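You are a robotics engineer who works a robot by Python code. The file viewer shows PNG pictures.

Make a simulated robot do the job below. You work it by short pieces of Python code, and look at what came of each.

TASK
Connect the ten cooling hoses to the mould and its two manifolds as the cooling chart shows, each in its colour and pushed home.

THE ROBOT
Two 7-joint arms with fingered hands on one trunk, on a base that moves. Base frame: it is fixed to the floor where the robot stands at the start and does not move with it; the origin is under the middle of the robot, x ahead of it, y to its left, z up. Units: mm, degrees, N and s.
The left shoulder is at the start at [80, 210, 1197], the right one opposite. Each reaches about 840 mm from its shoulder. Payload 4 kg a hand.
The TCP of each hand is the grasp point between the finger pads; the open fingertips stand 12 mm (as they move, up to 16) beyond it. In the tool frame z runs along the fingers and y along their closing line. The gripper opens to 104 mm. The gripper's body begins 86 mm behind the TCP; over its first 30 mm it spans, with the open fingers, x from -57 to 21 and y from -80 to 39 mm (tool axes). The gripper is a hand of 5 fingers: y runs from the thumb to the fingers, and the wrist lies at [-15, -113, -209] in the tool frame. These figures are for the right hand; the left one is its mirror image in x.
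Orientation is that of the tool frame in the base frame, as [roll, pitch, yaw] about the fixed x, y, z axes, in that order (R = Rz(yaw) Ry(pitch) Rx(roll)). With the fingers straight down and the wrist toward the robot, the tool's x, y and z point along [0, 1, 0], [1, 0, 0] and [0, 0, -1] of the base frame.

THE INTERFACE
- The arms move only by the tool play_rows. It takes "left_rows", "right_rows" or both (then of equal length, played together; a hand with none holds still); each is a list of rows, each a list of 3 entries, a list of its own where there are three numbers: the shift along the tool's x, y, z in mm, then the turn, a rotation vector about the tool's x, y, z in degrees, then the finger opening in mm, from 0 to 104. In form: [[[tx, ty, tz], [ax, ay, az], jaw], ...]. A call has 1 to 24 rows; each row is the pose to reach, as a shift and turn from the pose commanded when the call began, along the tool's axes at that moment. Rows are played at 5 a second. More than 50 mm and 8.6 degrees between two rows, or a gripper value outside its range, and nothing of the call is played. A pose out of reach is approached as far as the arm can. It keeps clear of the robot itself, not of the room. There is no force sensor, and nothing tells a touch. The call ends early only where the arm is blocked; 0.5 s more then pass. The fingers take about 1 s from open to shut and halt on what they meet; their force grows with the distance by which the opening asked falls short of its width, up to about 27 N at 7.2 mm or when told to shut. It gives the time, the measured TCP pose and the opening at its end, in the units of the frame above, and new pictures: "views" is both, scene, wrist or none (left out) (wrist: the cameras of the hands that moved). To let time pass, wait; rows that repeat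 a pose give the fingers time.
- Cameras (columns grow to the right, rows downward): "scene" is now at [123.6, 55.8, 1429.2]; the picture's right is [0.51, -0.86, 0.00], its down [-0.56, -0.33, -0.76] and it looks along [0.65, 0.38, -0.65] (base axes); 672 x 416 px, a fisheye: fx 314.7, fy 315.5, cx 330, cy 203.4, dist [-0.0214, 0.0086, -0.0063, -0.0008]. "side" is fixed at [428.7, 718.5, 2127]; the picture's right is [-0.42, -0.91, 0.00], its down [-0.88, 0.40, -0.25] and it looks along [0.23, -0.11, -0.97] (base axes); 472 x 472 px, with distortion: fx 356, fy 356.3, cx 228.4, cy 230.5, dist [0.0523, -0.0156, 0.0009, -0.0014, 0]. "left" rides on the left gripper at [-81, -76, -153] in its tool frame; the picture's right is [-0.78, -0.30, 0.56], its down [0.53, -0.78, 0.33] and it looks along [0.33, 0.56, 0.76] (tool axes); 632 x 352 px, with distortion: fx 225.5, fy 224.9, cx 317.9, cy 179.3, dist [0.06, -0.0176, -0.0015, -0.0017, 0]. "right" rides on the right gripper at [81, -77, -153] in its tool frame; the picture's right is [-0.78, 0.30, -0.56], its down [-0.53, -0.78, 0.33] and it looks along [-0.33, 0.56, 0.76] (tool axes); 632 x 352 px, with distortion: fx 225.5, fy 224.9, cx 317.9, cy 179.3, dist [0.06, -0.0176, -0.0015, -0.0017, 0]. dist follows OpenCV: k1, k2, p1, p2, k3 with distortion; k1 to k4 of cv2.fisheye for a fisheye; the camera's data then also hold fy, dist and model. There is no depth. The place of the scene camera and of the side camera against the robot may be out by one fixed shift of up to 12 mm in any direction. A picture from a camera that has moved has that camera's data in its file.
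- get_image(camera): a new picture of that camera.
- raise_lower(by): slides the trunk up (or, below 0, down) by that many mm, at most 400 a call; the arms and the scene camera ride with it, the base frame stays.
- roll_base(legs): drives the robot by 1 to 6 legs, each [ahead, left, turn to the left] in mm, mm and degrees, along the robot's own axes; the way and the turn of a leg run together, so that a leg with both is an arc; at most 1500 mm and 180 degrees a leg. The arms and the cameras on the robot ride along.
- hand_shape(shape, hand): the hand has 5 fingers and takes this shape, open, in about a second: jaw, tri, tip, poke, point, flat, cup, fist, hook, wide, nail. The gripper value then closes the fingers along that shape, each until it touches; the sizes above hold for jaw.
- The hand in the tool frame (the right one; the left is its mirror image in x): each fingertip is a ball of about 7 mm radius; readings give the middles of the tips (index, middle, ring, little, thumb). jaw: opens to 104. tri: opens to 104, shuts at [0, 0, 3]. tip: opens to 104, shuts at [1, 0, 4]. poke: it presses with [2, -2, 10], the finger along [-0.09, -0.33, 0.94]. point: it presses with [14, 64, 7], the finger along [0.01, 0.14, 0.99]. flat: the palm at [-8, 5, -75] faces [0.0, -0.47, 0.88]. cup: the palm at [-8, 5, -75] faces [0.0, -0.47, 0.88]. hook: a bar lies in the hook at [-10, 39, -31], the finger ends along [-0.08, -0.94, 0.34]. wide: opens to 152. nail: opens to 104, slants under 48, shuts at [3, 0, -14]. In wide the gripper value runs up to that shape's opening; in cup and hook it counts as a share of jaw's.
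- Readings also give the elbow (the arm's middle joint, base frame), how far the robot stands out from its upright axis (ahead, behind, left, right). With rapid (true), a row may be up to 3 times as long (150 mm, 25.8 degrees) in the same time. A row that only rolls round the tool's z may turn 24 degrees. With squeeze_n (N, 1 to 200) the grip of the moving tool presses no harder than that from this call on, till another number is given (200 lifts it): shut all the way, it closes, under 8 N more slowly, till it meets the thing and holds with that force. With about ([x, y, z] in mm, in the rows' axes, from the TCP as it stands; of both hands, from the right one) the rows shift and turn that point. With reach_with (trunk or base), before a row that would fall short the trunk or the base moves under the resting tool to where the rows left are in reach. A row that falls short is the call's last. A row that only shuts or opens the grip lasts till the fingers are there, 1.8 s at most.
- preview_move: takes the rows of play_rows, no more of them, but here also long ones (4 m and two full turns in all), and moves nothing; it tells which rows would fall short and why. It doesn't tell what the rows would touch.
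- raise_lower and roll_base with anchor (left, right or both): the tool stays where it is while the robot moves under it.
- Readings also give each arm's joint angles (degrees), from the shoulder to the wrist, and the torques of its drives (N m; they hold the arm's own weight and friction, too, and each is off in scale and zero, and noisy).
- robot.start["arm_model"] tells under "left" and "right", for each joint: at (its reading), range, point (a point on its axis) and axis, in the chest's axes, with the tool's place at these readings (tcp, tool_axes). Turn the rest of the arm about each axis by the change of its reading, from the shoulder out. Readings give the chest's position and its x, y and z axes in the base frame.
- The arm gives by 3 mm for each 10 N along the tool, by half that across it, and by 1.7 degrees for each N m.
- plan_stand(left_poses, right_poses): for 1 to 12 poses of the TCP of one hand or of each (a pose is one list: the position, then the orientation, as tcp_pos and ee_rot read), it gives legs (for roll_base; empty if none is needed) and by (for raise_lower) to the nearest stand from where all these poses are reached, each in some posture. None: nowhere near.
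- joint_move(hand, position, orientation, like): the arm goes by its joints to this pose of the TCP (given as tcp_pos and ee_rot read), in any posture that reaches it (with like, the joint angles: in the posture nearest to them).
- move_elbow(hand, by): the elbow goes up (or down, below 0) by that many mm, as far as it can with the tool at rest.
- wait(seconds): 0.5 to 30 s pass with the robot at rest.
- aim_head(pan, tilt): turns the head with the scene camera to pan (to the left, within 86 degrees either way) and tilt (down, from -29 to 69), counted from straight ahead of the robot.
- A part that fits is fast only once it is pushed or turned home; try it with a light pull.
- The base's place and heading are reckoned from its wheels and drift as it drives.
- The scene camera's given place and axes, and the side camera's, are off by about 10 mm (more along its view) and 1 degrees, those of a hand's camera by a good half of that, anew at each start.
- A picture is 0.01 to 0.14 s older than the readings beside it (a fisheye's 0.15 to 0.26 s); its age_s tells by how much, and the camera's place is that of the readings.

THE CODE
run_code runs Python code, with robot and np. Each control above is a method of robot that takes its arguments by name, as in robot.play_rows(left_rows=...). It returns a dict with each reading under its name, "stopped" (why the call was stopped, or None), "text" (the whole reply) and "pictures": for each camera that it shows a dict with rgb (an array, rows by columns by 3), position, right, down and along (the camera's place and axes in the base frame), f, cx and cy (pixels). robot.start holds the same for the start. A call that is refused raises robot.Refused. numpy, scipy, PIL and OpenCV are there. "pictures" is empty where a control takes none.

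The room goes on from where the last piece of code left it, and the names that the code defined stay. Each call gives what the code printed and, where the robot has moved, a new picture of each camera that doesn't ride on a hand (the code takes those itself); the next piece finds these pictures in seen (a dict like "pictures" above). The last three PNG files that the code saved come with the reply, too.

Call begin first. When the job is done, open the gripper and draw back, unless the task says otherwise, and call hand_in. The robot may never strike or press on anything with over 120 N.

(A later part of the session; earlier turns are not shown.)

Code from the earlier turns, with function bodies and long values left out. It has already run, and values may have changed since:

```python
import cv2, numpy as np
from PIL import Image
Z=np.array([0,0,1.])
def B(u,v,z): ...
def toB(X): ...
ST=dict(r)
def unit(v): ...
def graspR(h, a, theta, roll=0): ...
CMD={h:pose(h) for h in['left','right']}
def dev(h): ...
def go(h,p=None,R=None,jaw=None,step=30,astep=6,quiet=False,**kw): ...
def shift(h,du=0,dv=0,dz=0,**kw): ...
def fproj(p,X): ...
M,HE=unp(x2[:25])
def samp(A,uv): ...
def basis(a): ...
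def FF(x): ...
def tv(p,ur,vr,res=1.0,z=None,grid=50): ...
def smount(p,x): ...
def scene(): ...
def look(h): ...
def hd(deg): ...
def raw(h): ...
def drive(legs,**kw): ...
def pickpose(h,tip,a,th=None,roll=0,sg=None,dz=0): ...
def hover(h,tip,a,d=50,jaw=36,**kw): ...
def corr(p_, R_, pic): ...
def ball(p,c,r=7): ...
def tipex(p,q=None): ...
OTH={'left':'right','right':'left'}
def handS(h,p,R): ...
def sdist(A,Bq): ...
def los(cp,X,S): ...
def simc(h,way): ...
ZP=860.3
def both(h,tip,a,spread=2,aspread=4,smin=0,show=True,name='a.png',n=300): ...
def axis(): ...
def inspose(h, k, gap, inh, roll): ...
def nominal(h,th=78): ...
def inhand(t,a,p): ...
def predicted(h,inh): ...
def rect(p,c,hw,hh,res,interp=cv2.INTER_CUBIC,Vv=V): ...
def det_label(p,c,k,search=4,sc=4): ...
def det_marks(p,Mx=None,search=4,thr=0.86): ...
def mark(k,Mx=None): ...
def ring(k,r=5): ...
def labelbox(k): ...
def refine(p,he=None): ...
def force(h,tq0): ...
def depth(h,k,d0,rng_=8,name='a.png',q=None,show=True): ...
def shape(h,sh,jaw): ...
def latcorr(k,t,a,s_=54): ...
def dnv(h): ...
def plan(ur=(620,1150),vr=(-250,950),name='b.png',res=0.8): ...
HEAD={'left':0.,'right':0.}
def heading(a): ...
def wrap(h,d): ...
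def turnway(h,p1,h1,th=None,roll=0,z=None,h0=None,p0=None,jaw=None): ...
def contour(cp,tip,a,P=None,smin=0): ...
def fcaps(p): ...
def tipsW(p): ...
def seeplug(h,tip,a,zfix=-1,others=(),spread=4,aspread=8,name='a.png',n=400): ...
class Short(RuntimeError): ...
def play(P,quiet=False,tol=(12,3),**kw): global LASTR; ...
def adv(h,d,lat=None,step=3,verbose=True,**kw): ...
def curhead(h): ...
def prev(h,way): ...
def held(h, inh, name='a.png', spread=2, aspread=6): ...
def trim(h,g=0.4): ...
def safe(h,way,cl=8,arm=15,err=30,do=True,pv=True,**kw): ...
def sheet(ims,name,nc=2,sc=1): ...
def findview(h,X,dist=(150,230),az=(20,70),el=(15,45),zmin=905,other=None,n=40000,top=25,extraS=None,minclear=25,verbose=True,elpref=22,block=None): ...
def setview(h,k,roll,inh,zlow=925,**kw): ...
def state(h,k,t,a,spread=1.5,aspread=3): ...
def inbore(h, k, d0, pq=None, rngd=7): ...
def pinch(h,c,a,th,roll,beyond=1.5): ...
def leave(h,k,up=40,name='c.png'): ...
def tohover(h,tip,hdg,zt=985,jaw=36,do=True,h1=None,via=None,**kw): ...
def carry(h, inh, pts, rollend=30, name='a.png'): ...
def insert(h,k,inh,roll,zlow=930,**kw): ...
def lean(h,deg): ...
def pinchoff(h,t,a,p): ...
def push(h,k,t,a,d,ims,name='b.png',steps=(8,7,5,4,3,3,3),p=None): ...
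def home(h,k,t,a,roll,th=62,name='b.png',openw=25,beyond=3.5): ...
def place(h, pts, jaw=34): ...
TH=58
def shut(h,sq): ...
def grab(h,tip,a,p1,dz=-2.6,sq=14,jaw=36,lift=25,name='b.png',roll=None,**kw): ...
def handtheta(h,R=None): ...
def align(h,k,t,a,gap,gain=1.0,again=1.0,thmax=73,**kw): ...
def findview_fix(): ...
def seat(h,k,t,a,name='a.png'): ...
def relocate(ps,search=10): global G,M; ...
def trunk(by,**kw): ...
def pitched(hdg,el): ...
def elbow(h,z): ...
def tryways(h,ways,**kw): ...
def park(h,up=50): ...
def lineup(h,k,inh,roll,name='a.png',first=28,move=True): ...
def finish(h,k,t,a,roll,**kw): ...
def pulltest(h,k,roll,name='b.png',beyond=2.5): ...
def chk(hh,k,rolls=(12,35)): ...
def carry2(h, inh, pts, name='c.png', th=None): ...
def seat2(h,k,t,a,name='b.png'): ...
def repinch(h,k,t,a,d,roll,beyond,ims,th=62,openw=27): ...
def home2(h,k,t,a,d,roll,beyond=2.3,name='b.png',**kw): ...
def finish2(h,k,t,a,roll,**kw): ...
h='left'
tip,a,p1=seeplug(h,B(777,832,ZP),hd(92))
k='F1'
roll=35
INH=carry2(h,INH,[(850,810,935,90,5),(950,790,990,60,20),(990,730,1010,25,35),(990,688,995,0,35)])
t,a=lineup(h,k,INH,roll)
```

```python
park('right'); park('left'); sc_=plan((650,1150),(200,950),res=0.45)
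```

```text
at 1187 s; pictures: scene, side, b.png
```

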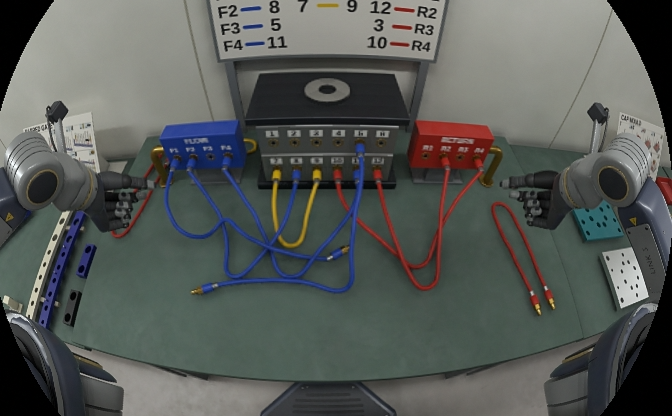

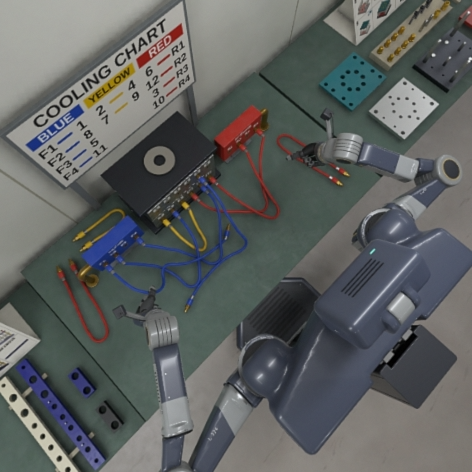

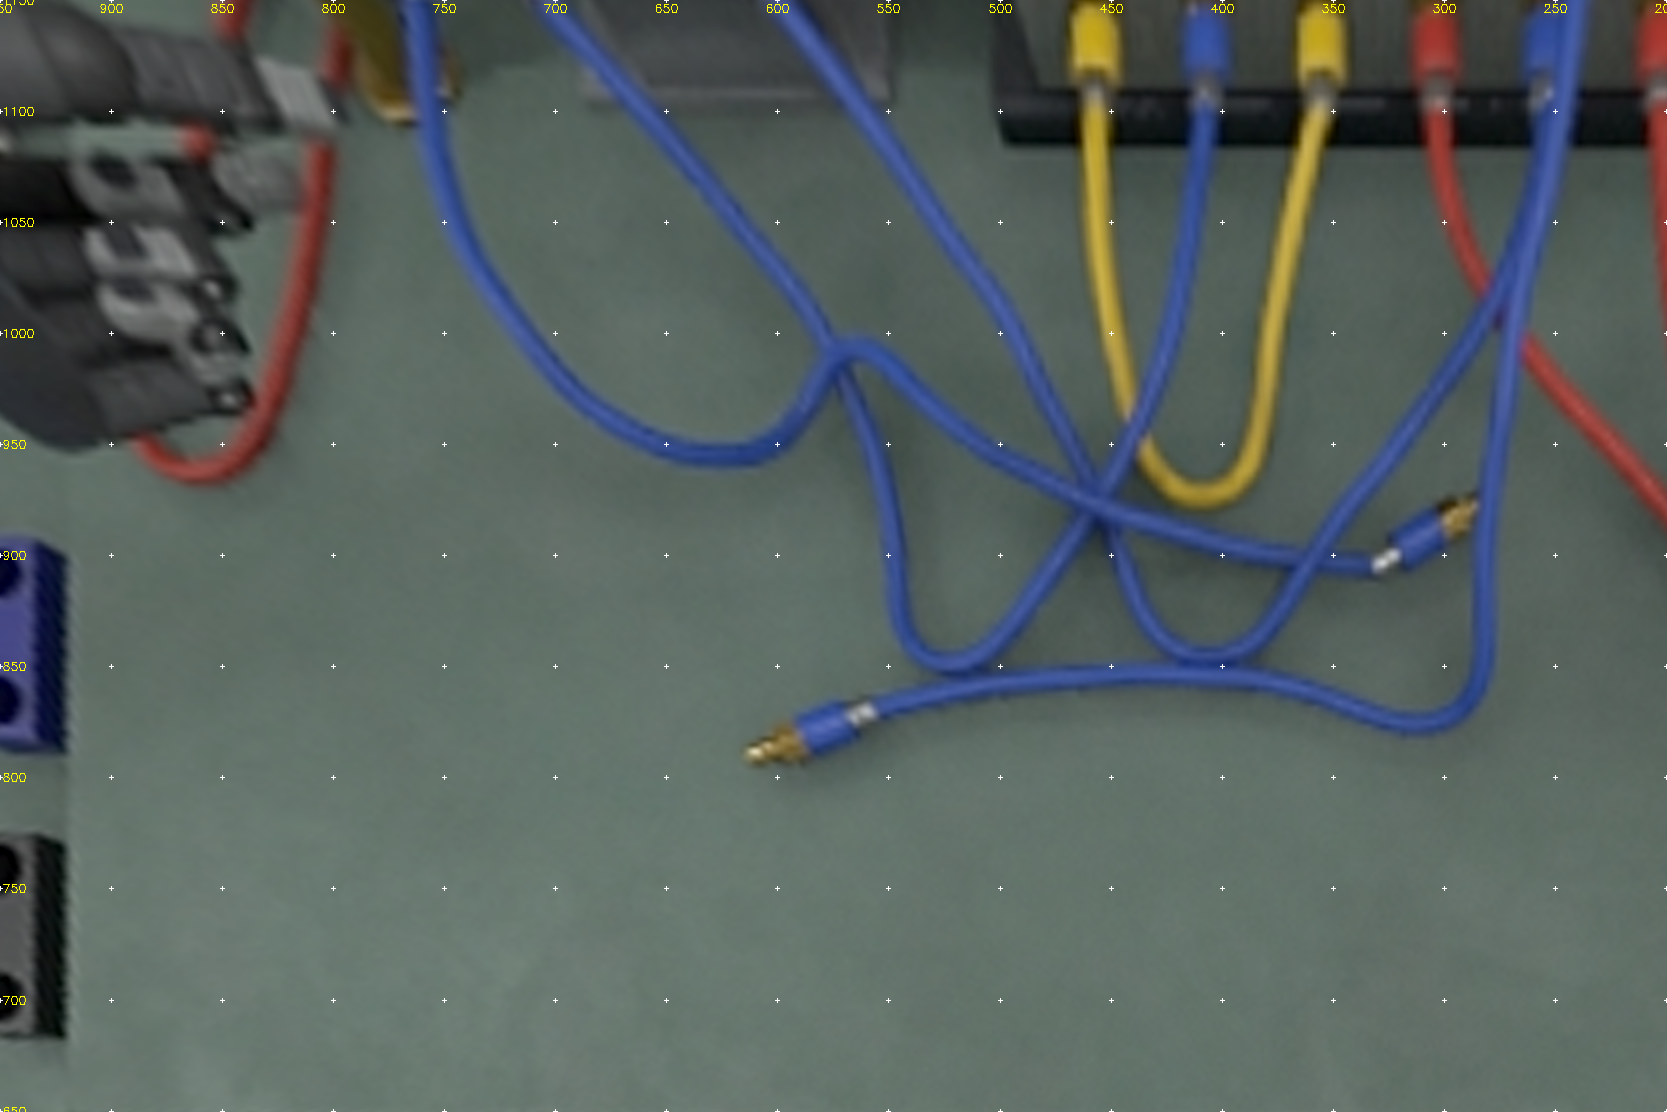

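```python
h='right'
c0=B(900,400,870);a0=hd(80);pp,R=pinch(h,c0,a0,76,0,2)
hp=pp+R@unit(HE[h][0])*55
way=[(B(880,200,1010),graspR(h,hd(0),TH,15),30)]+[(B(870,280,1000),graspR(h,hd(40),66,5),30),(np.r_[hp[:2],985],R,30),(hp,R,30)]
safe(h,way);HEAD[h]=80
p=look(h)
ims=[np.vstack([tv(z_,(850,960),(320,480),0.33,z=zz,grid=20) for z_ in(sc_,p)]) for zz in(860,870,880)]
Image.fromarray(np.hstack(ims)).save('a.png');Image.fromarray(cv2.resize(p['rgb'],None,fx=2,fy=2)).save('b.png')
```

```text
right at [879.2 415.6 917.7] dev [-1.4  1.4 -1.8] [-0.3  0.1  0.2] w 29.0 q [  -6   95 -122  102 -133   71  -40] elb [ 848.  132. 1276.]
at 1193 s; pictures: scene, side, a.png, b.png
```

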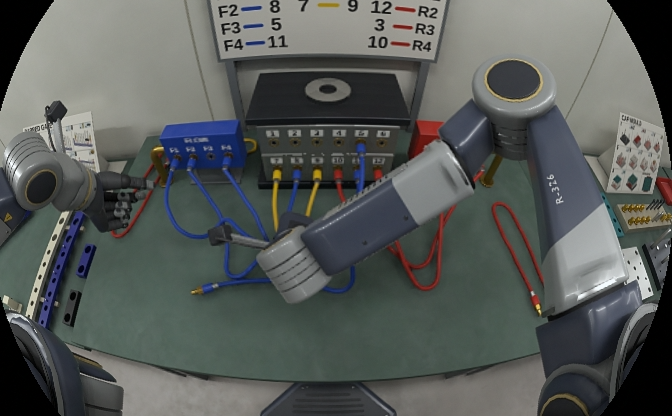

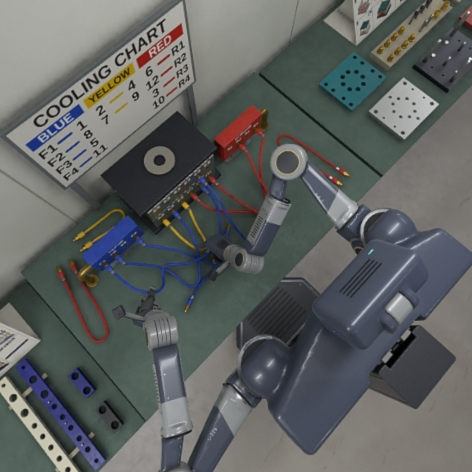

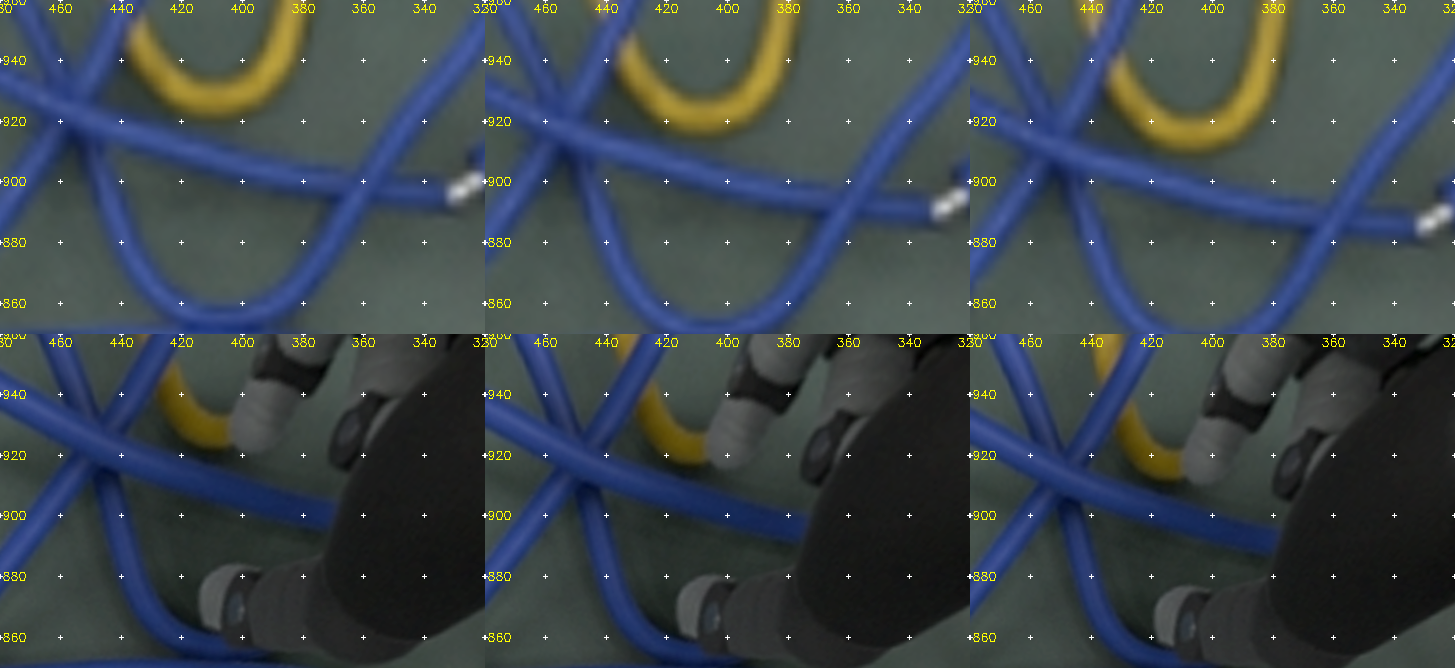

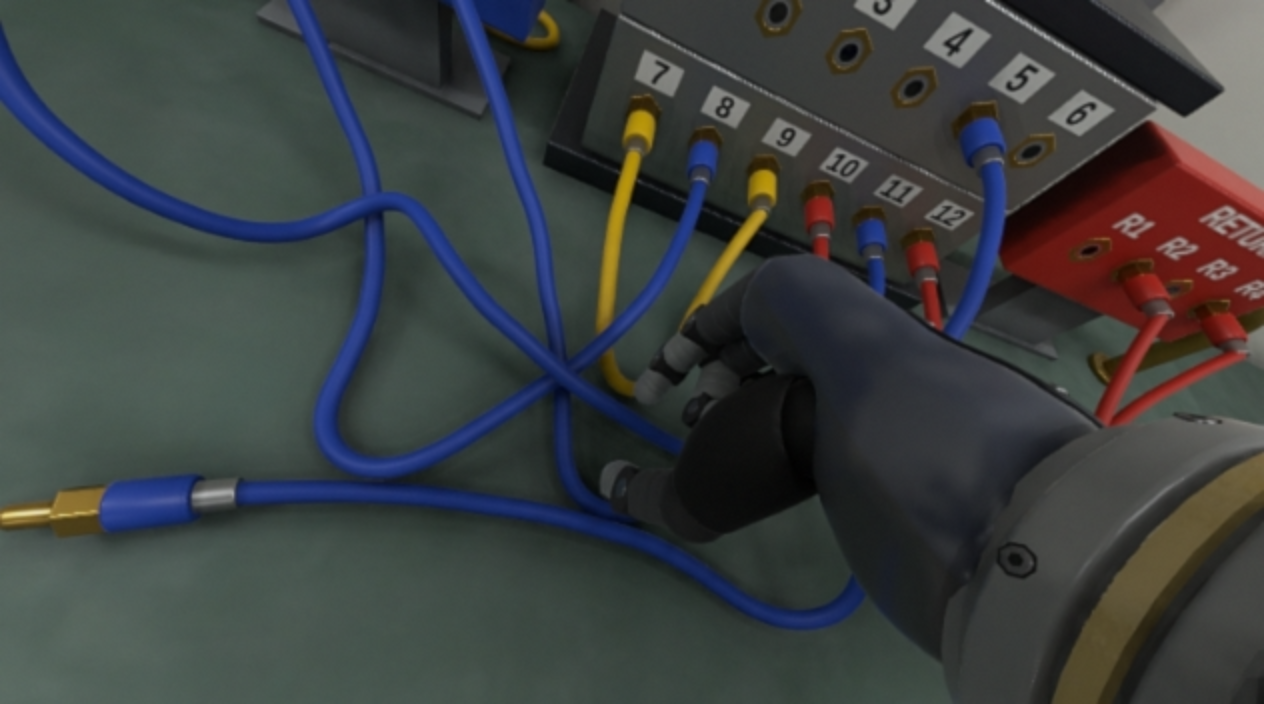

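```python
vw=findview('left',B(900,400,875),dist=(180,330),az=(95,125),el=(30,55),zmin=1000,minclear=30,elpref=40)
print(simc('left',[(*vw,None)]) if vw else None)
```

```text
view: tcp [ 941.  340. 1037.] cam [ 987.  524. 1029.] d 216 el 46 q [ 31.  80. -96.  61. -24.  88.  16.] 5602 1507
{'clear': (41.1, 'mtop', 17), 'err': 0.1, 'marg': 18, 'q': [31, 78, -93, 61, -27, 89, 18], 'arm': 26}
at 1193 s; pictures: none, as the robot has not moved
```

```python
p_a=p
safe(h,[(B(879,415,960),None,None),(B(790,400,930),None,None)],quiet=True)
p_b=look(h)
def stereo(ps,ur,vr,zs,res=0.3,name='a.png'):
    ims=[np.vstack([tv(z_,ur,vr,res,z=zz,grid=20) for z_ in ps]) for zz in zs];Image.fromarray(np.hstack(ims)).save(name)
stereo([p_a,p_b],(860,950),(350,470),(862,872,882,892))
print(toB(p_a['position']),toB(p_b['position']),len(p_a['ob']),len(p_b['ob']))
```

```text
[ 802.2  470.8 1089.1] [ 711.4  455.4 1101.7] 15 13
at 1194 s; pictures: scene, side, a.png
```

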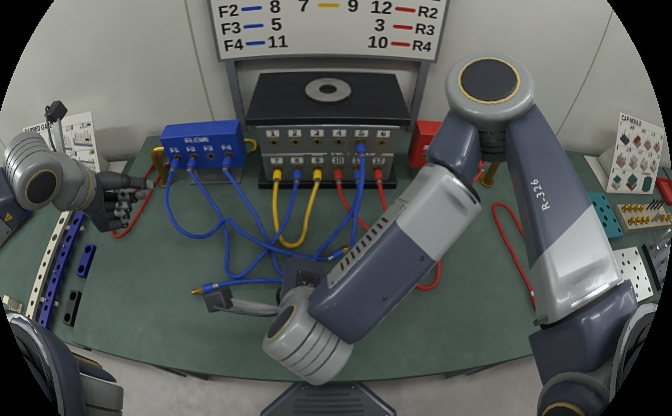

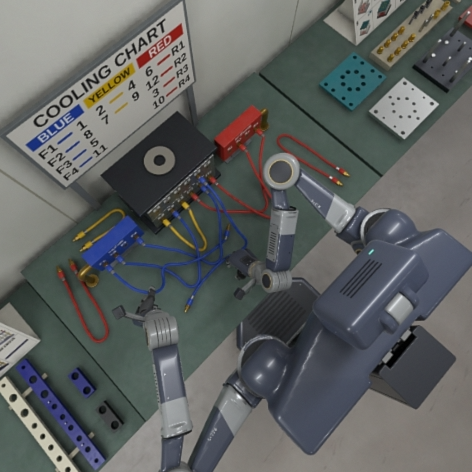

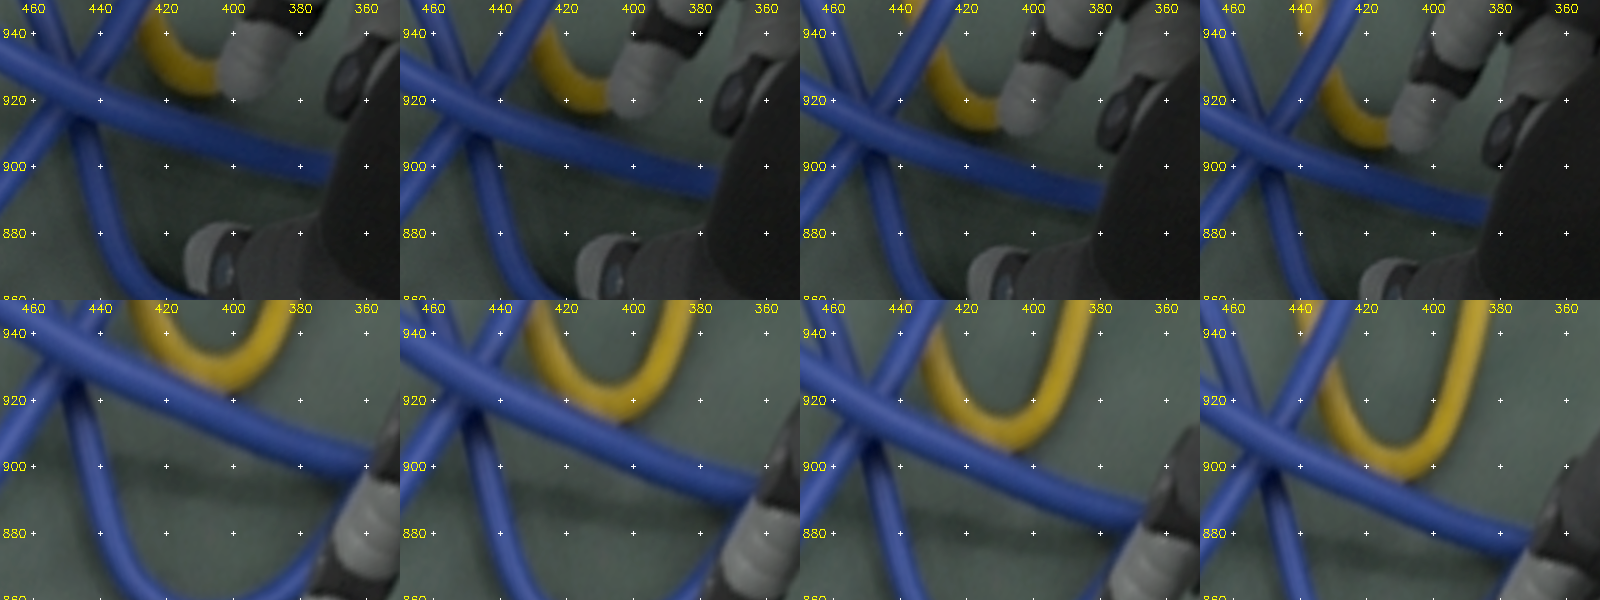

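```python
c0=B(895.5,395,880.5);a0=hd(85);pp,R=corr(*pinch(h,c0,a0,76,0,3.0),p_a)
safe(h,[(B(830,400,950),R,24),(pp+Z*45,R,24)],quiet=True);go(h,pp,R,step=10,quiet=True);HEAD[h]=85
p1=look(h);shut(h,9);p2=look(h);print(ST['right_gripper_width'],np.array(ST['right_fingertips'])[[0,4]],dev(h))
def zoomtcp(p,mm=45,size=440):
    tp,tR=p['true'];uv=fproj(p,[tp+tR@np.array([0,0,3.])])[0];r=70
    x,y=int(uv[0]),int(uv[1]);return cv2.resize(p['rgb'][max(0,y-r):y+r,x-r:x+r],(size,size),interpolation=cv2.INTER_CUBIC)
Image.fromarray(np.hstack([zoomtcp(p1),zoomtcp(p2)])).save('a.png')
```

```text
0.0 [[  1.4   8.2   4.9]
 [ -0.2 -10.5   4.9]] (array([-0.4,  1.1, -0.3]), array([ 0.2,  0.2, -0.2]))
at 1200 s; pictures: scene, side, a.png
```

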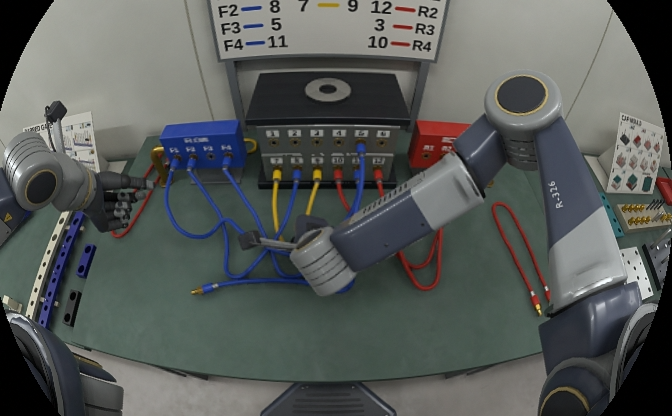

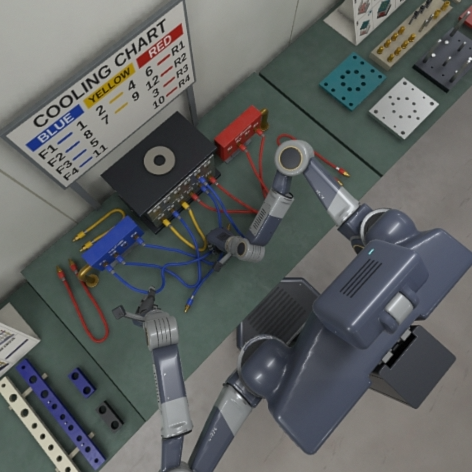

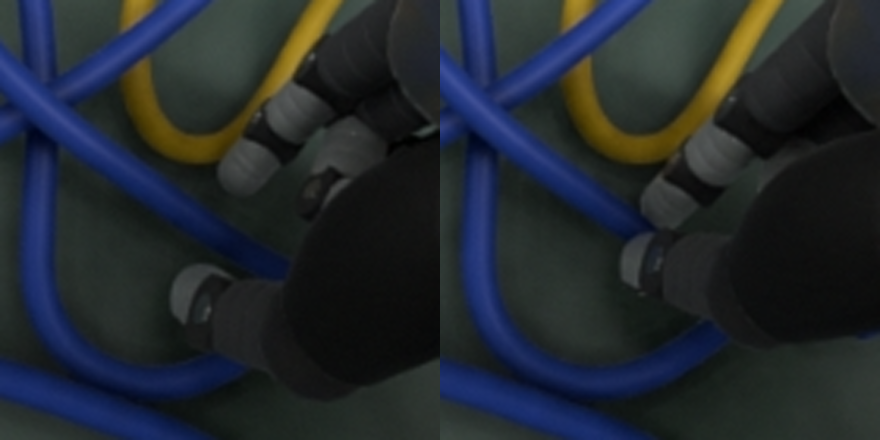

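```python
shift(h,0,25,18,step=8,quiet=True);p2=look(h);print(ST['right_gripper_width'],np.array(ST['right_fingertips'])[[0,4]],dev(h))
q=look('left')
Image.fromarray(np.hstack([zoomtcp(p2,size=352),p2['rgb'],q['rgb']])).save('a.png')
```

```text
0.0 [[  1.4   8.2   4.9]
 [ -0.2 -10.5   4.9]] (array([ 0.5, -0. ,  0.1]), array([ 0.2,  0.2, -0.2]))
at 1202 s; pictures: scene, side, a.png
```

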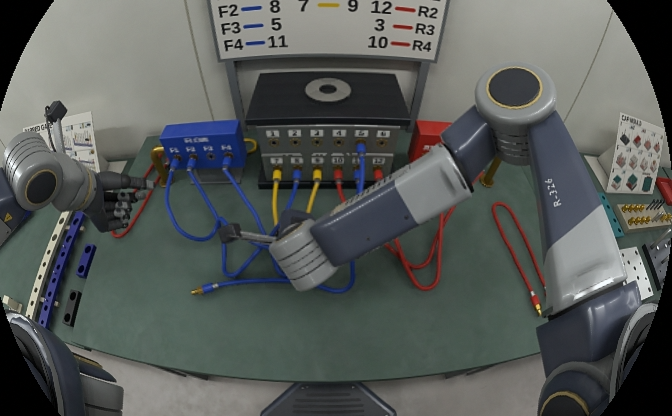

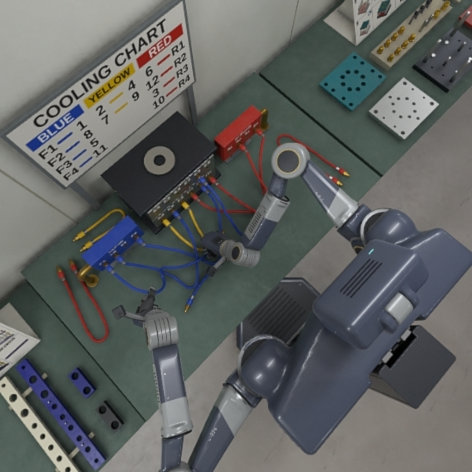

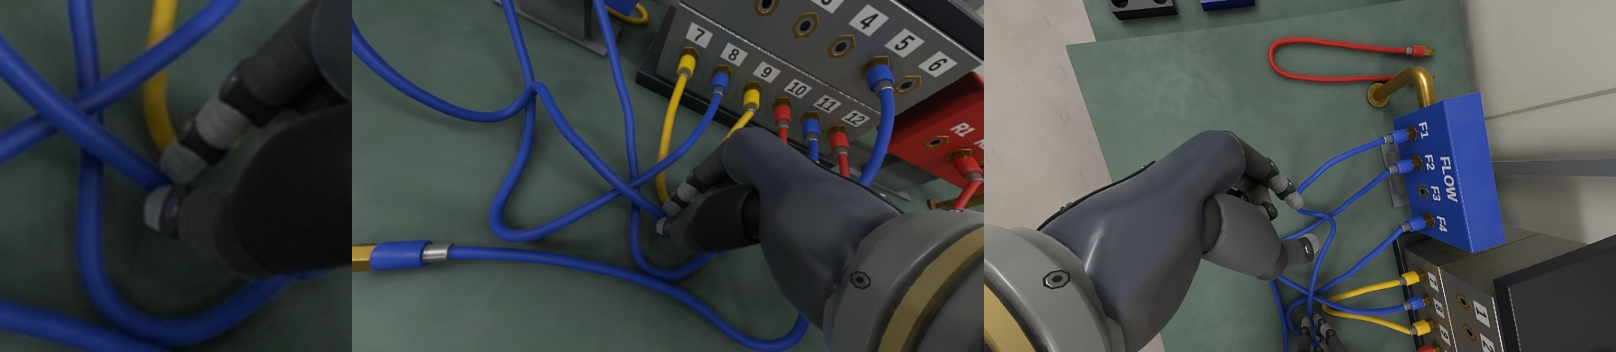

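```python
def peek(h,name='a.png'):
    p2=look(h);q=look(OTH[h]);T=np.array(ST[h+'_fingertips'])[[0,4]];print('gap %.1f'%(np.linalg.norm(T[0]-T[1])-14),toB(CMD[h][0]),dev(h)[0])
    Image.fromarray(np.hstack([zoomtcp(p2,size=352),p2['rgb'],q['rgb']])).save(name);return p2,q
safe(h,[(B(893,470,920),None,None),(B(890,500,950),None,None)],step=8,quiet=True);peek(h)
```

```text
gap 4.8 [890.2 500.1 950.2] [0.3 0.2 0.3]
at 1205 s; pictures: scene, side, a.png
```

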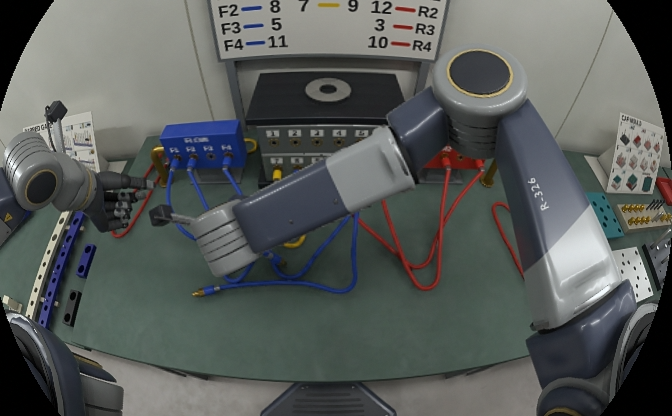

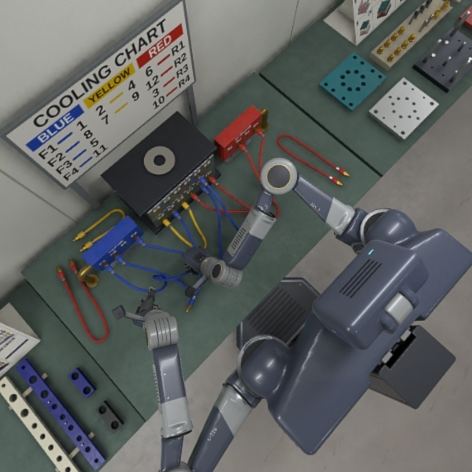

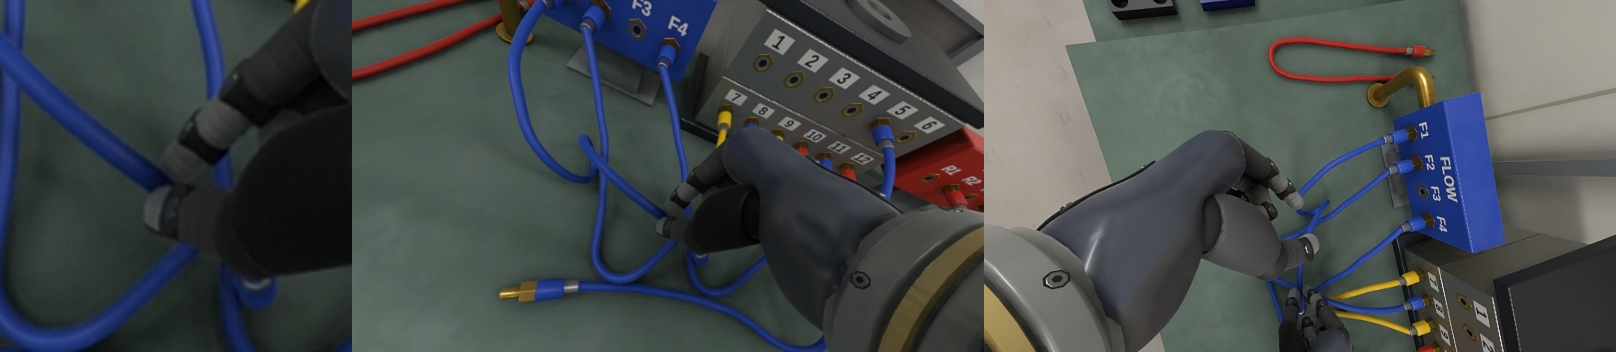

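```python
R0=CMD[h][1]
safe(h,[(B(885,505,1000),None,None)],step=10,quiet=True);peek(h)
for hh,ro in((85,0),(70,0),(85,20)):
    R_=graspR(h,hd(hh),70,ro);way=[(B(800,500,1000),R_,None),(B(755,500,960),R_,None),(B(755,560,875),R_,None)]
    print(hh,ro,simc(h,way),prev(h,way))
```

```text
gap 4.8 [884.5 505.2 999.5] [-0.8  0.3 -0.7]
85 0 {'clear': (12.2, 'table', 1), 'err': 0.0, 'marg': 21, 'q': [-37, 85, -121, 85, -134, 76, -27], 'arm': 54} every row is in reach
70 0 {'clear': (12.2, 'table', 0), 'err': 0.0, 'marg': 22, 'q': [-44, 84, -119, 78, -126, 85, -19], 'arm': 48} every row is in reach
85 20 {'clear': (6.5, 'table', 0), 'err': 0.0, 'marg': 22, 'q': [-26, 84, -114, 84, -121, 62, -41], 'arm': 52} every row is in reach
at 1209 s; pictures: scene, side, a.png
```

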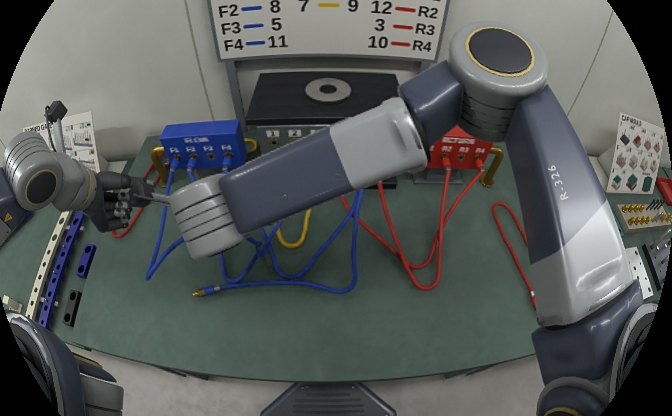

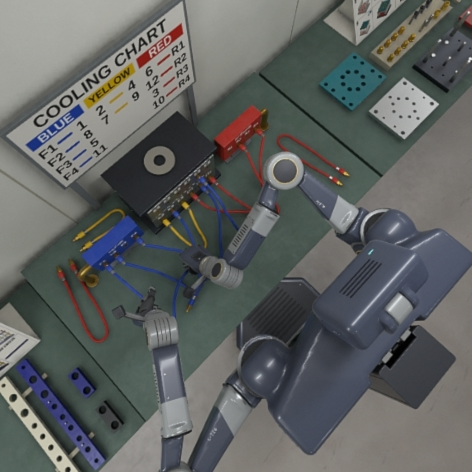

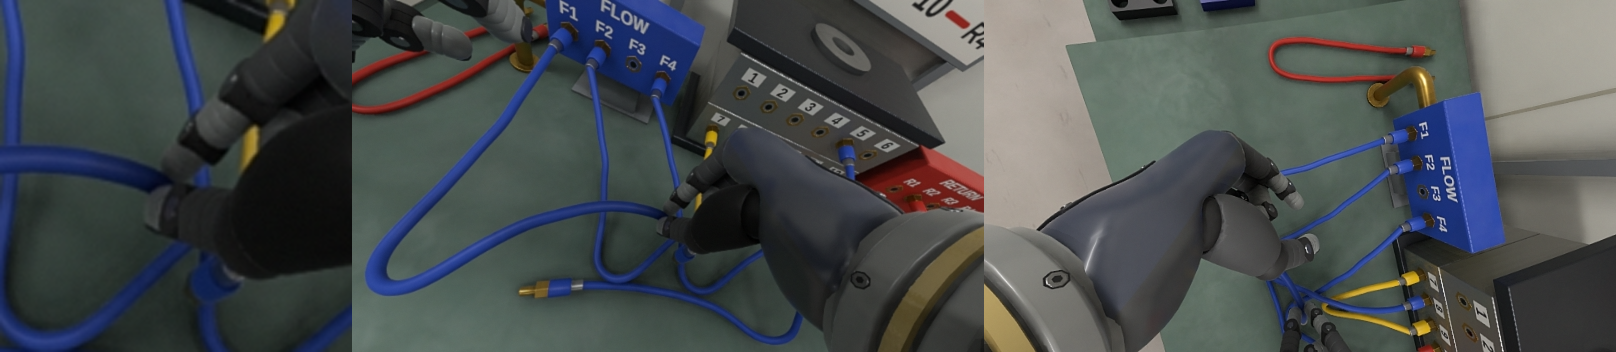

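```python
R_=graspR(h,hd(92),72,0)
safe(h,[(B(800,480,1000),R_,None),(B(760,465,965),R_,None),(B(755,490,925),R_,None),(B(752,530,885),R_,None),(B(752,550,868),R_,None)],step=12,cl=3,quiet=True);HEAD[h]=92
peek(h)
```

```text
gap 3.7 [752.2 549.4 868. ] [ 0.4 -0.9  0. ]
at 1214 s; pictures: scene, side, a.png
```

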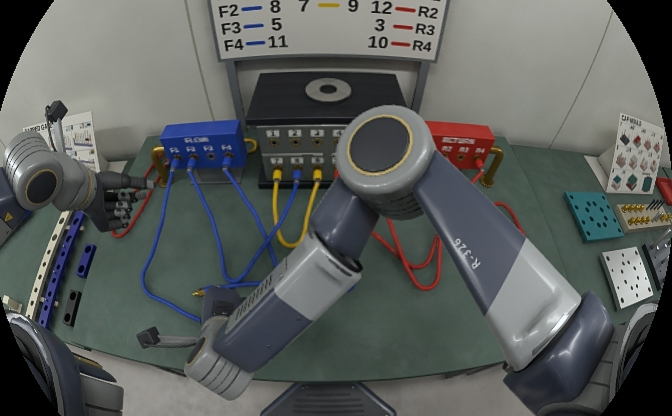

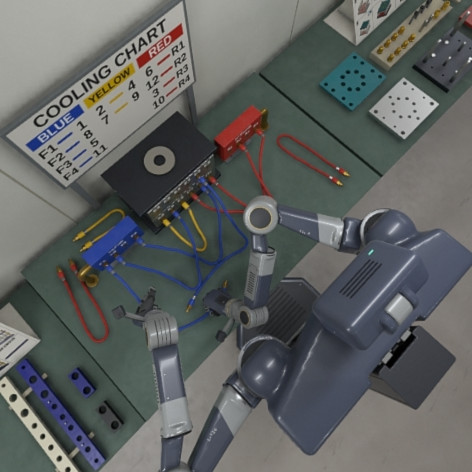

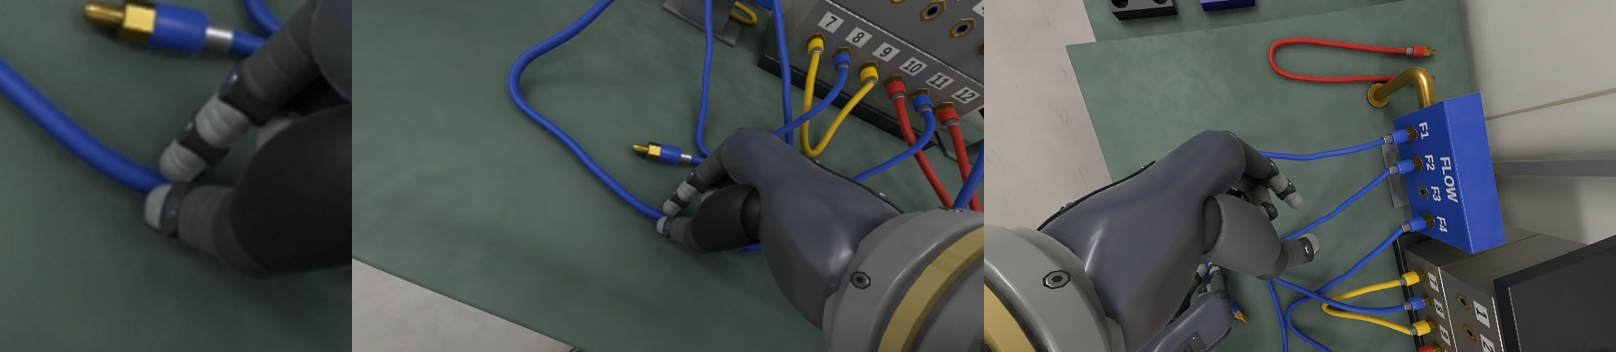

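```python
go(h,jaw=30,quiet=True);go(h,CMD[h][0]+Z*70,step=15,quiet=True)
safe(h,[(B(830,400,1000),graspR(h,hd(50),60,20),None)],quiet=True);park(h);sc_=plan((650,1150),(200,950),res=0.45)
```

```text
at 1223 s; pictures: scene, side, b.png
```

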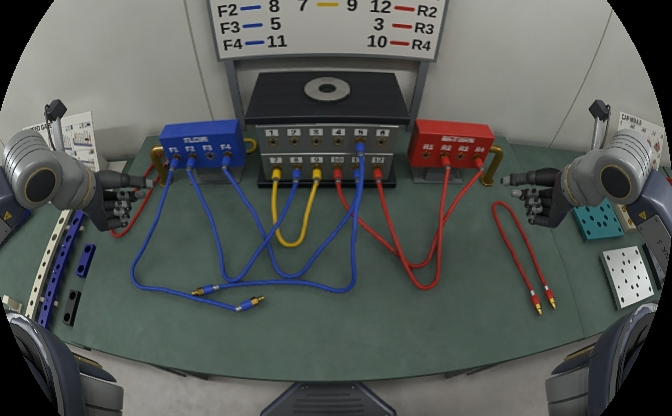

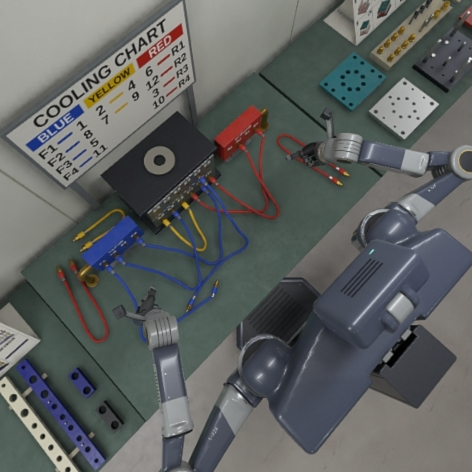

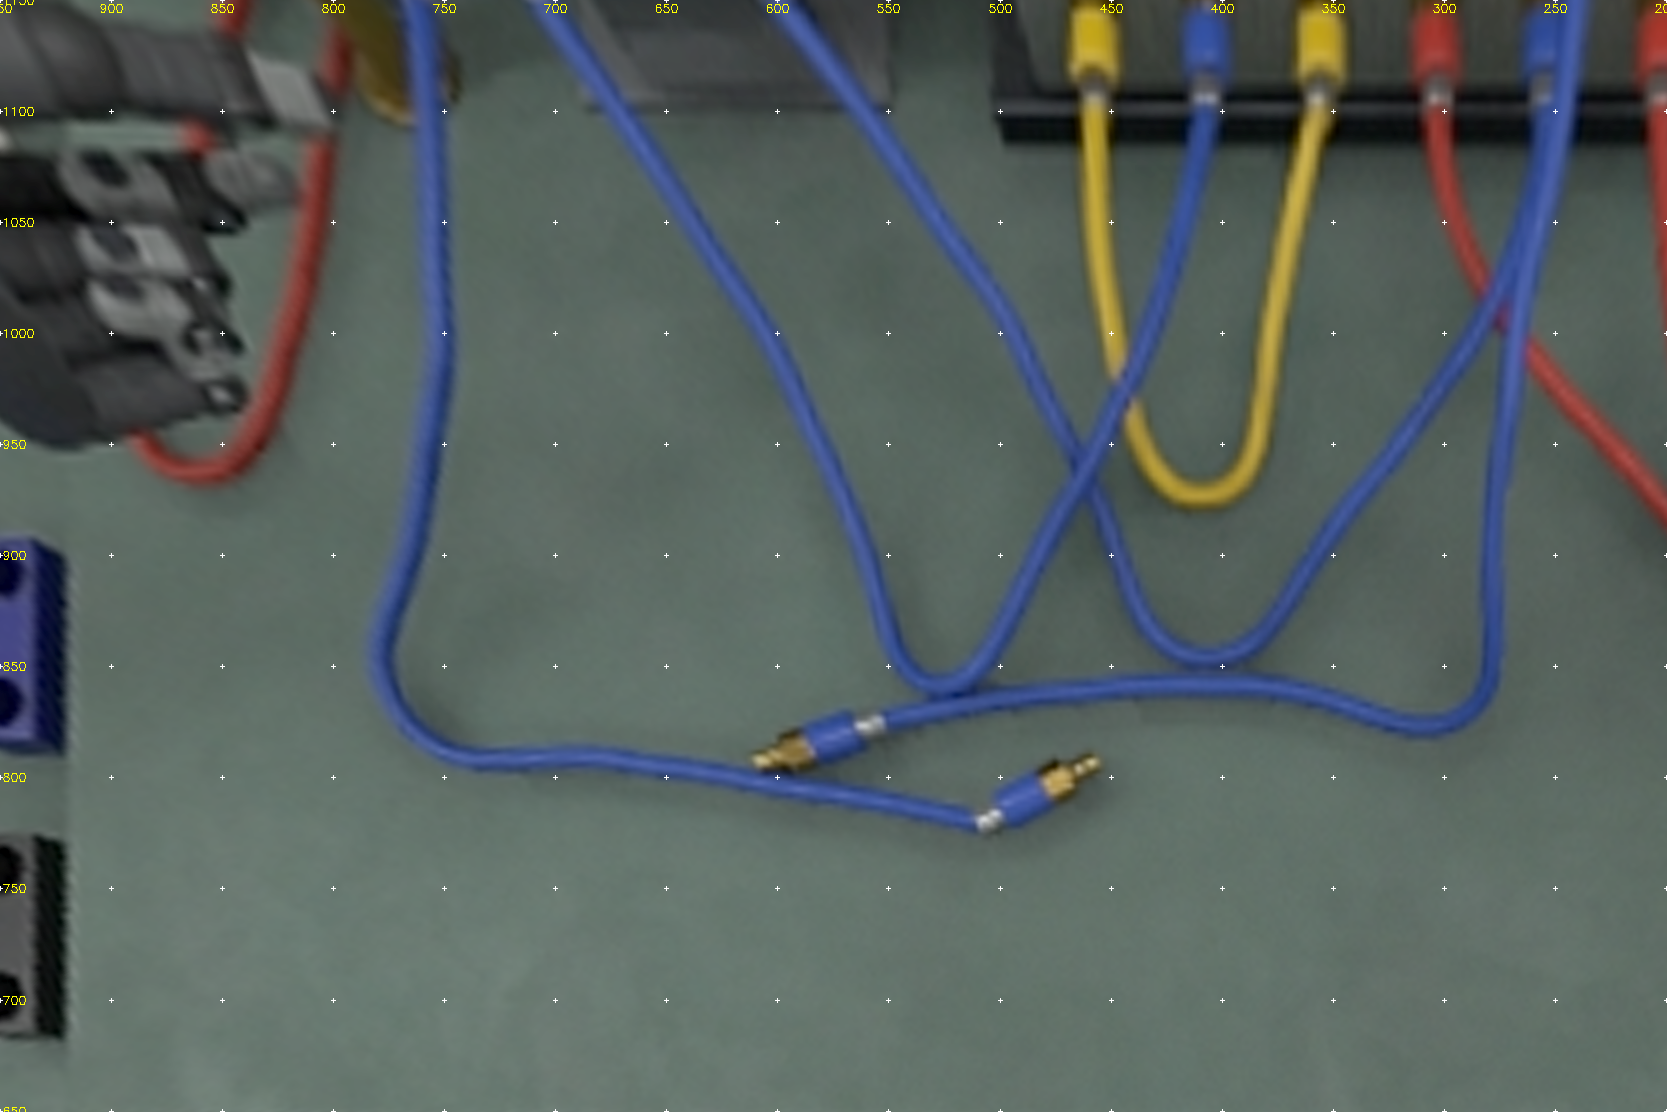

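```python
h='left'
tohover(h,B(806,611,ZP),108,via=(880,650,1010),zt=985,jaw=30); tip,a,p1=seeplug(h,B(807,610,ZP),hd(108))
```

```text
left at [839.7 575.7 906.5] dev [ 0.1 -0.1 -2. ] [-0.   0.  -0.1] w 27.2 q [  24   90 -126   72  -58  100   68] elb [ 818.  678. 1247.]
plug tip [808.6 607.1 860.3] heading 110.5 pitch 0.0 score 52.3 marks 0 [ 0.  -0.  -0.7 -0.   0.  -0. ]
at 1230 s; pictures: scene, side, a.png
```

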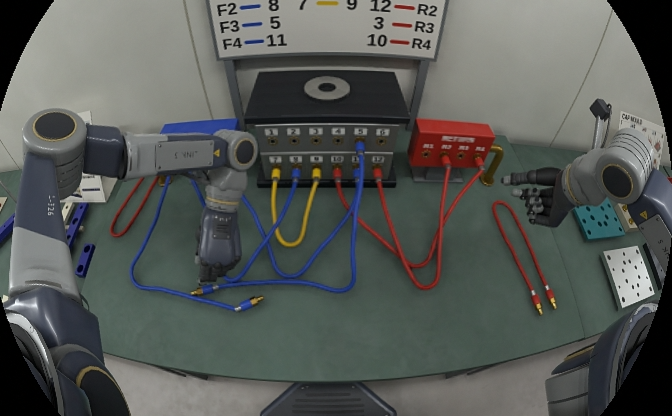

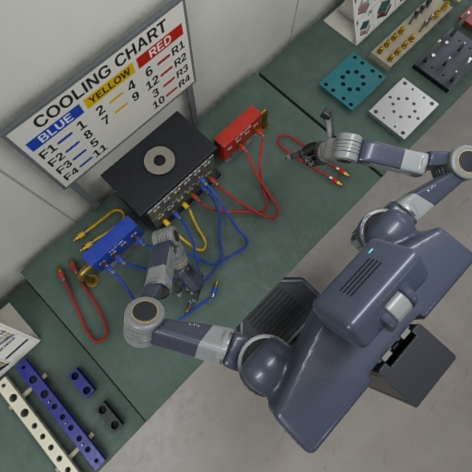

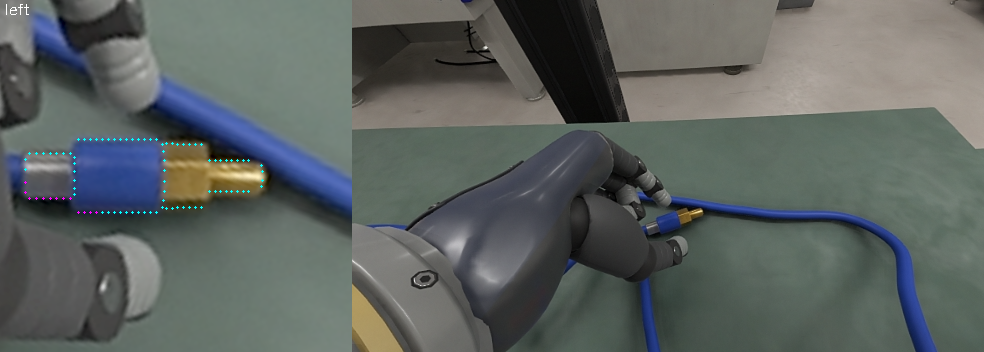

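```python
INH=grab(h,tip,a,p1,dz=-3.0,jaw=26,sg=40,lift=30)
```

```text
width 11.4 12.5 dev [ 1.4 -0.6  0.5] [[0.1, 13.2, 3.5], [-0.9, -15.2, 2.7]]
held c [-3.9 -1.6  4.9] theta 57.5 yaw -2.3 sc 45 w 12.5
at 1236 s; pictures: scene, side, b.png
```

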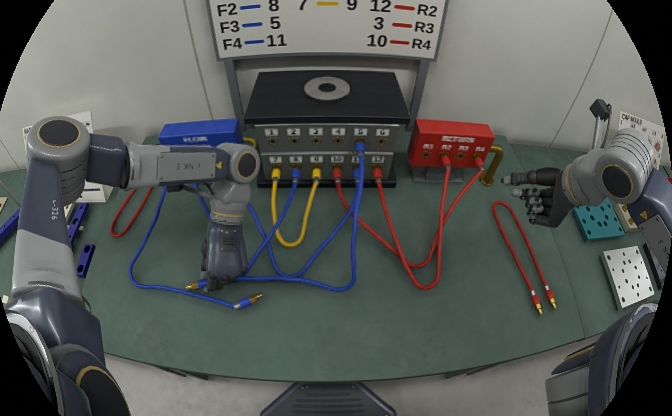

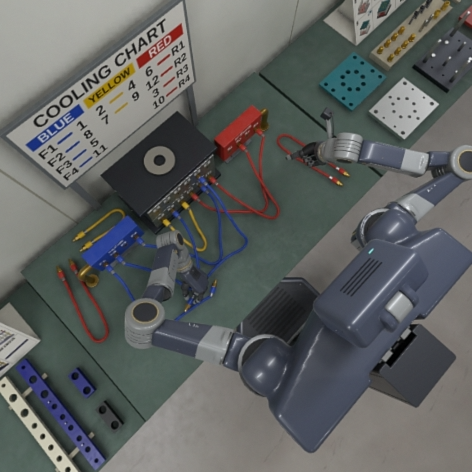

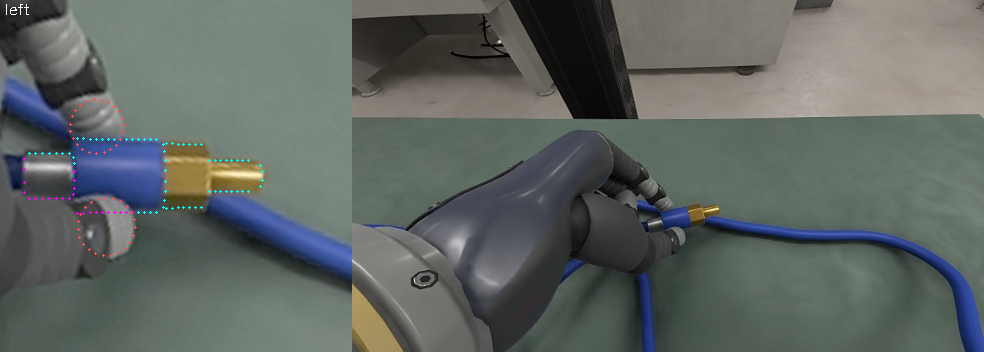

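```python
k='F3';roll=12
INH=carry2(h,INH,[(840,570,950,100,5),(920,580,990,55,14),(985,598,990,0,14)])
setview(h,k,roll,INH,zlow=965,dist=(150,320))
t,a=lineup(h,k,INH,roll)
```

```text
left at [985.2 598.7 989.9] dev [ 0.2  0.7 -0.1] [ 0.1 -0.1 -0.2] w 13.1 q [  50  100 -110  109 -124   80   -8] elb [ 728.  775. 1295.]
held c [-5.7 -1.1  4.3] theta 78.0 yaw 1.6 sc 45 w 13.1
view: tcp [955. 517. 996.] cam [ 996.  348. 1084.] d 290 el 25 q [  8.  70. -83.  80. -99.  52.  12.] 9213 138
right at [953.1 517.4 997.7] dev [-1.5 -0.1  1.4] [-0.1 -0.3 -0.1] w 31.7 q [  9  71 -83  82 -98  52  13] elb [ 827.   55. 1134.]
tip [1070.   602.3  966.6] head 5.0 pitch 8.9 sc 37 | in hand c [-5.9 -0.6  4.3] theta 87.6 yaw 4.3 w 11.2 t 1248.2
   rel [-27.7   4.2   5.2] 4 6
tip [1081.2  599.1  958.7] head 3.3 pitch 3.8 sc 37 | in hand c [-5.6 -0.9  3.6] theta 82.3 yaw 6.9 w 11.2 t 1248.9
   rel [-16.5   1.   -2.8] 4 6
tip [1092.4  598.1  961.7] head 1.9 pitch 3.8 sc 38 | in hand c [-5.5 -1.1  3.2] theta 82.1 yaw 7.0 w 11.2 t 1249.8
   rel [-5.3 -0.   0.2] 0 6
at 1250 s; pictures: scene, side, c.png, a.png
```

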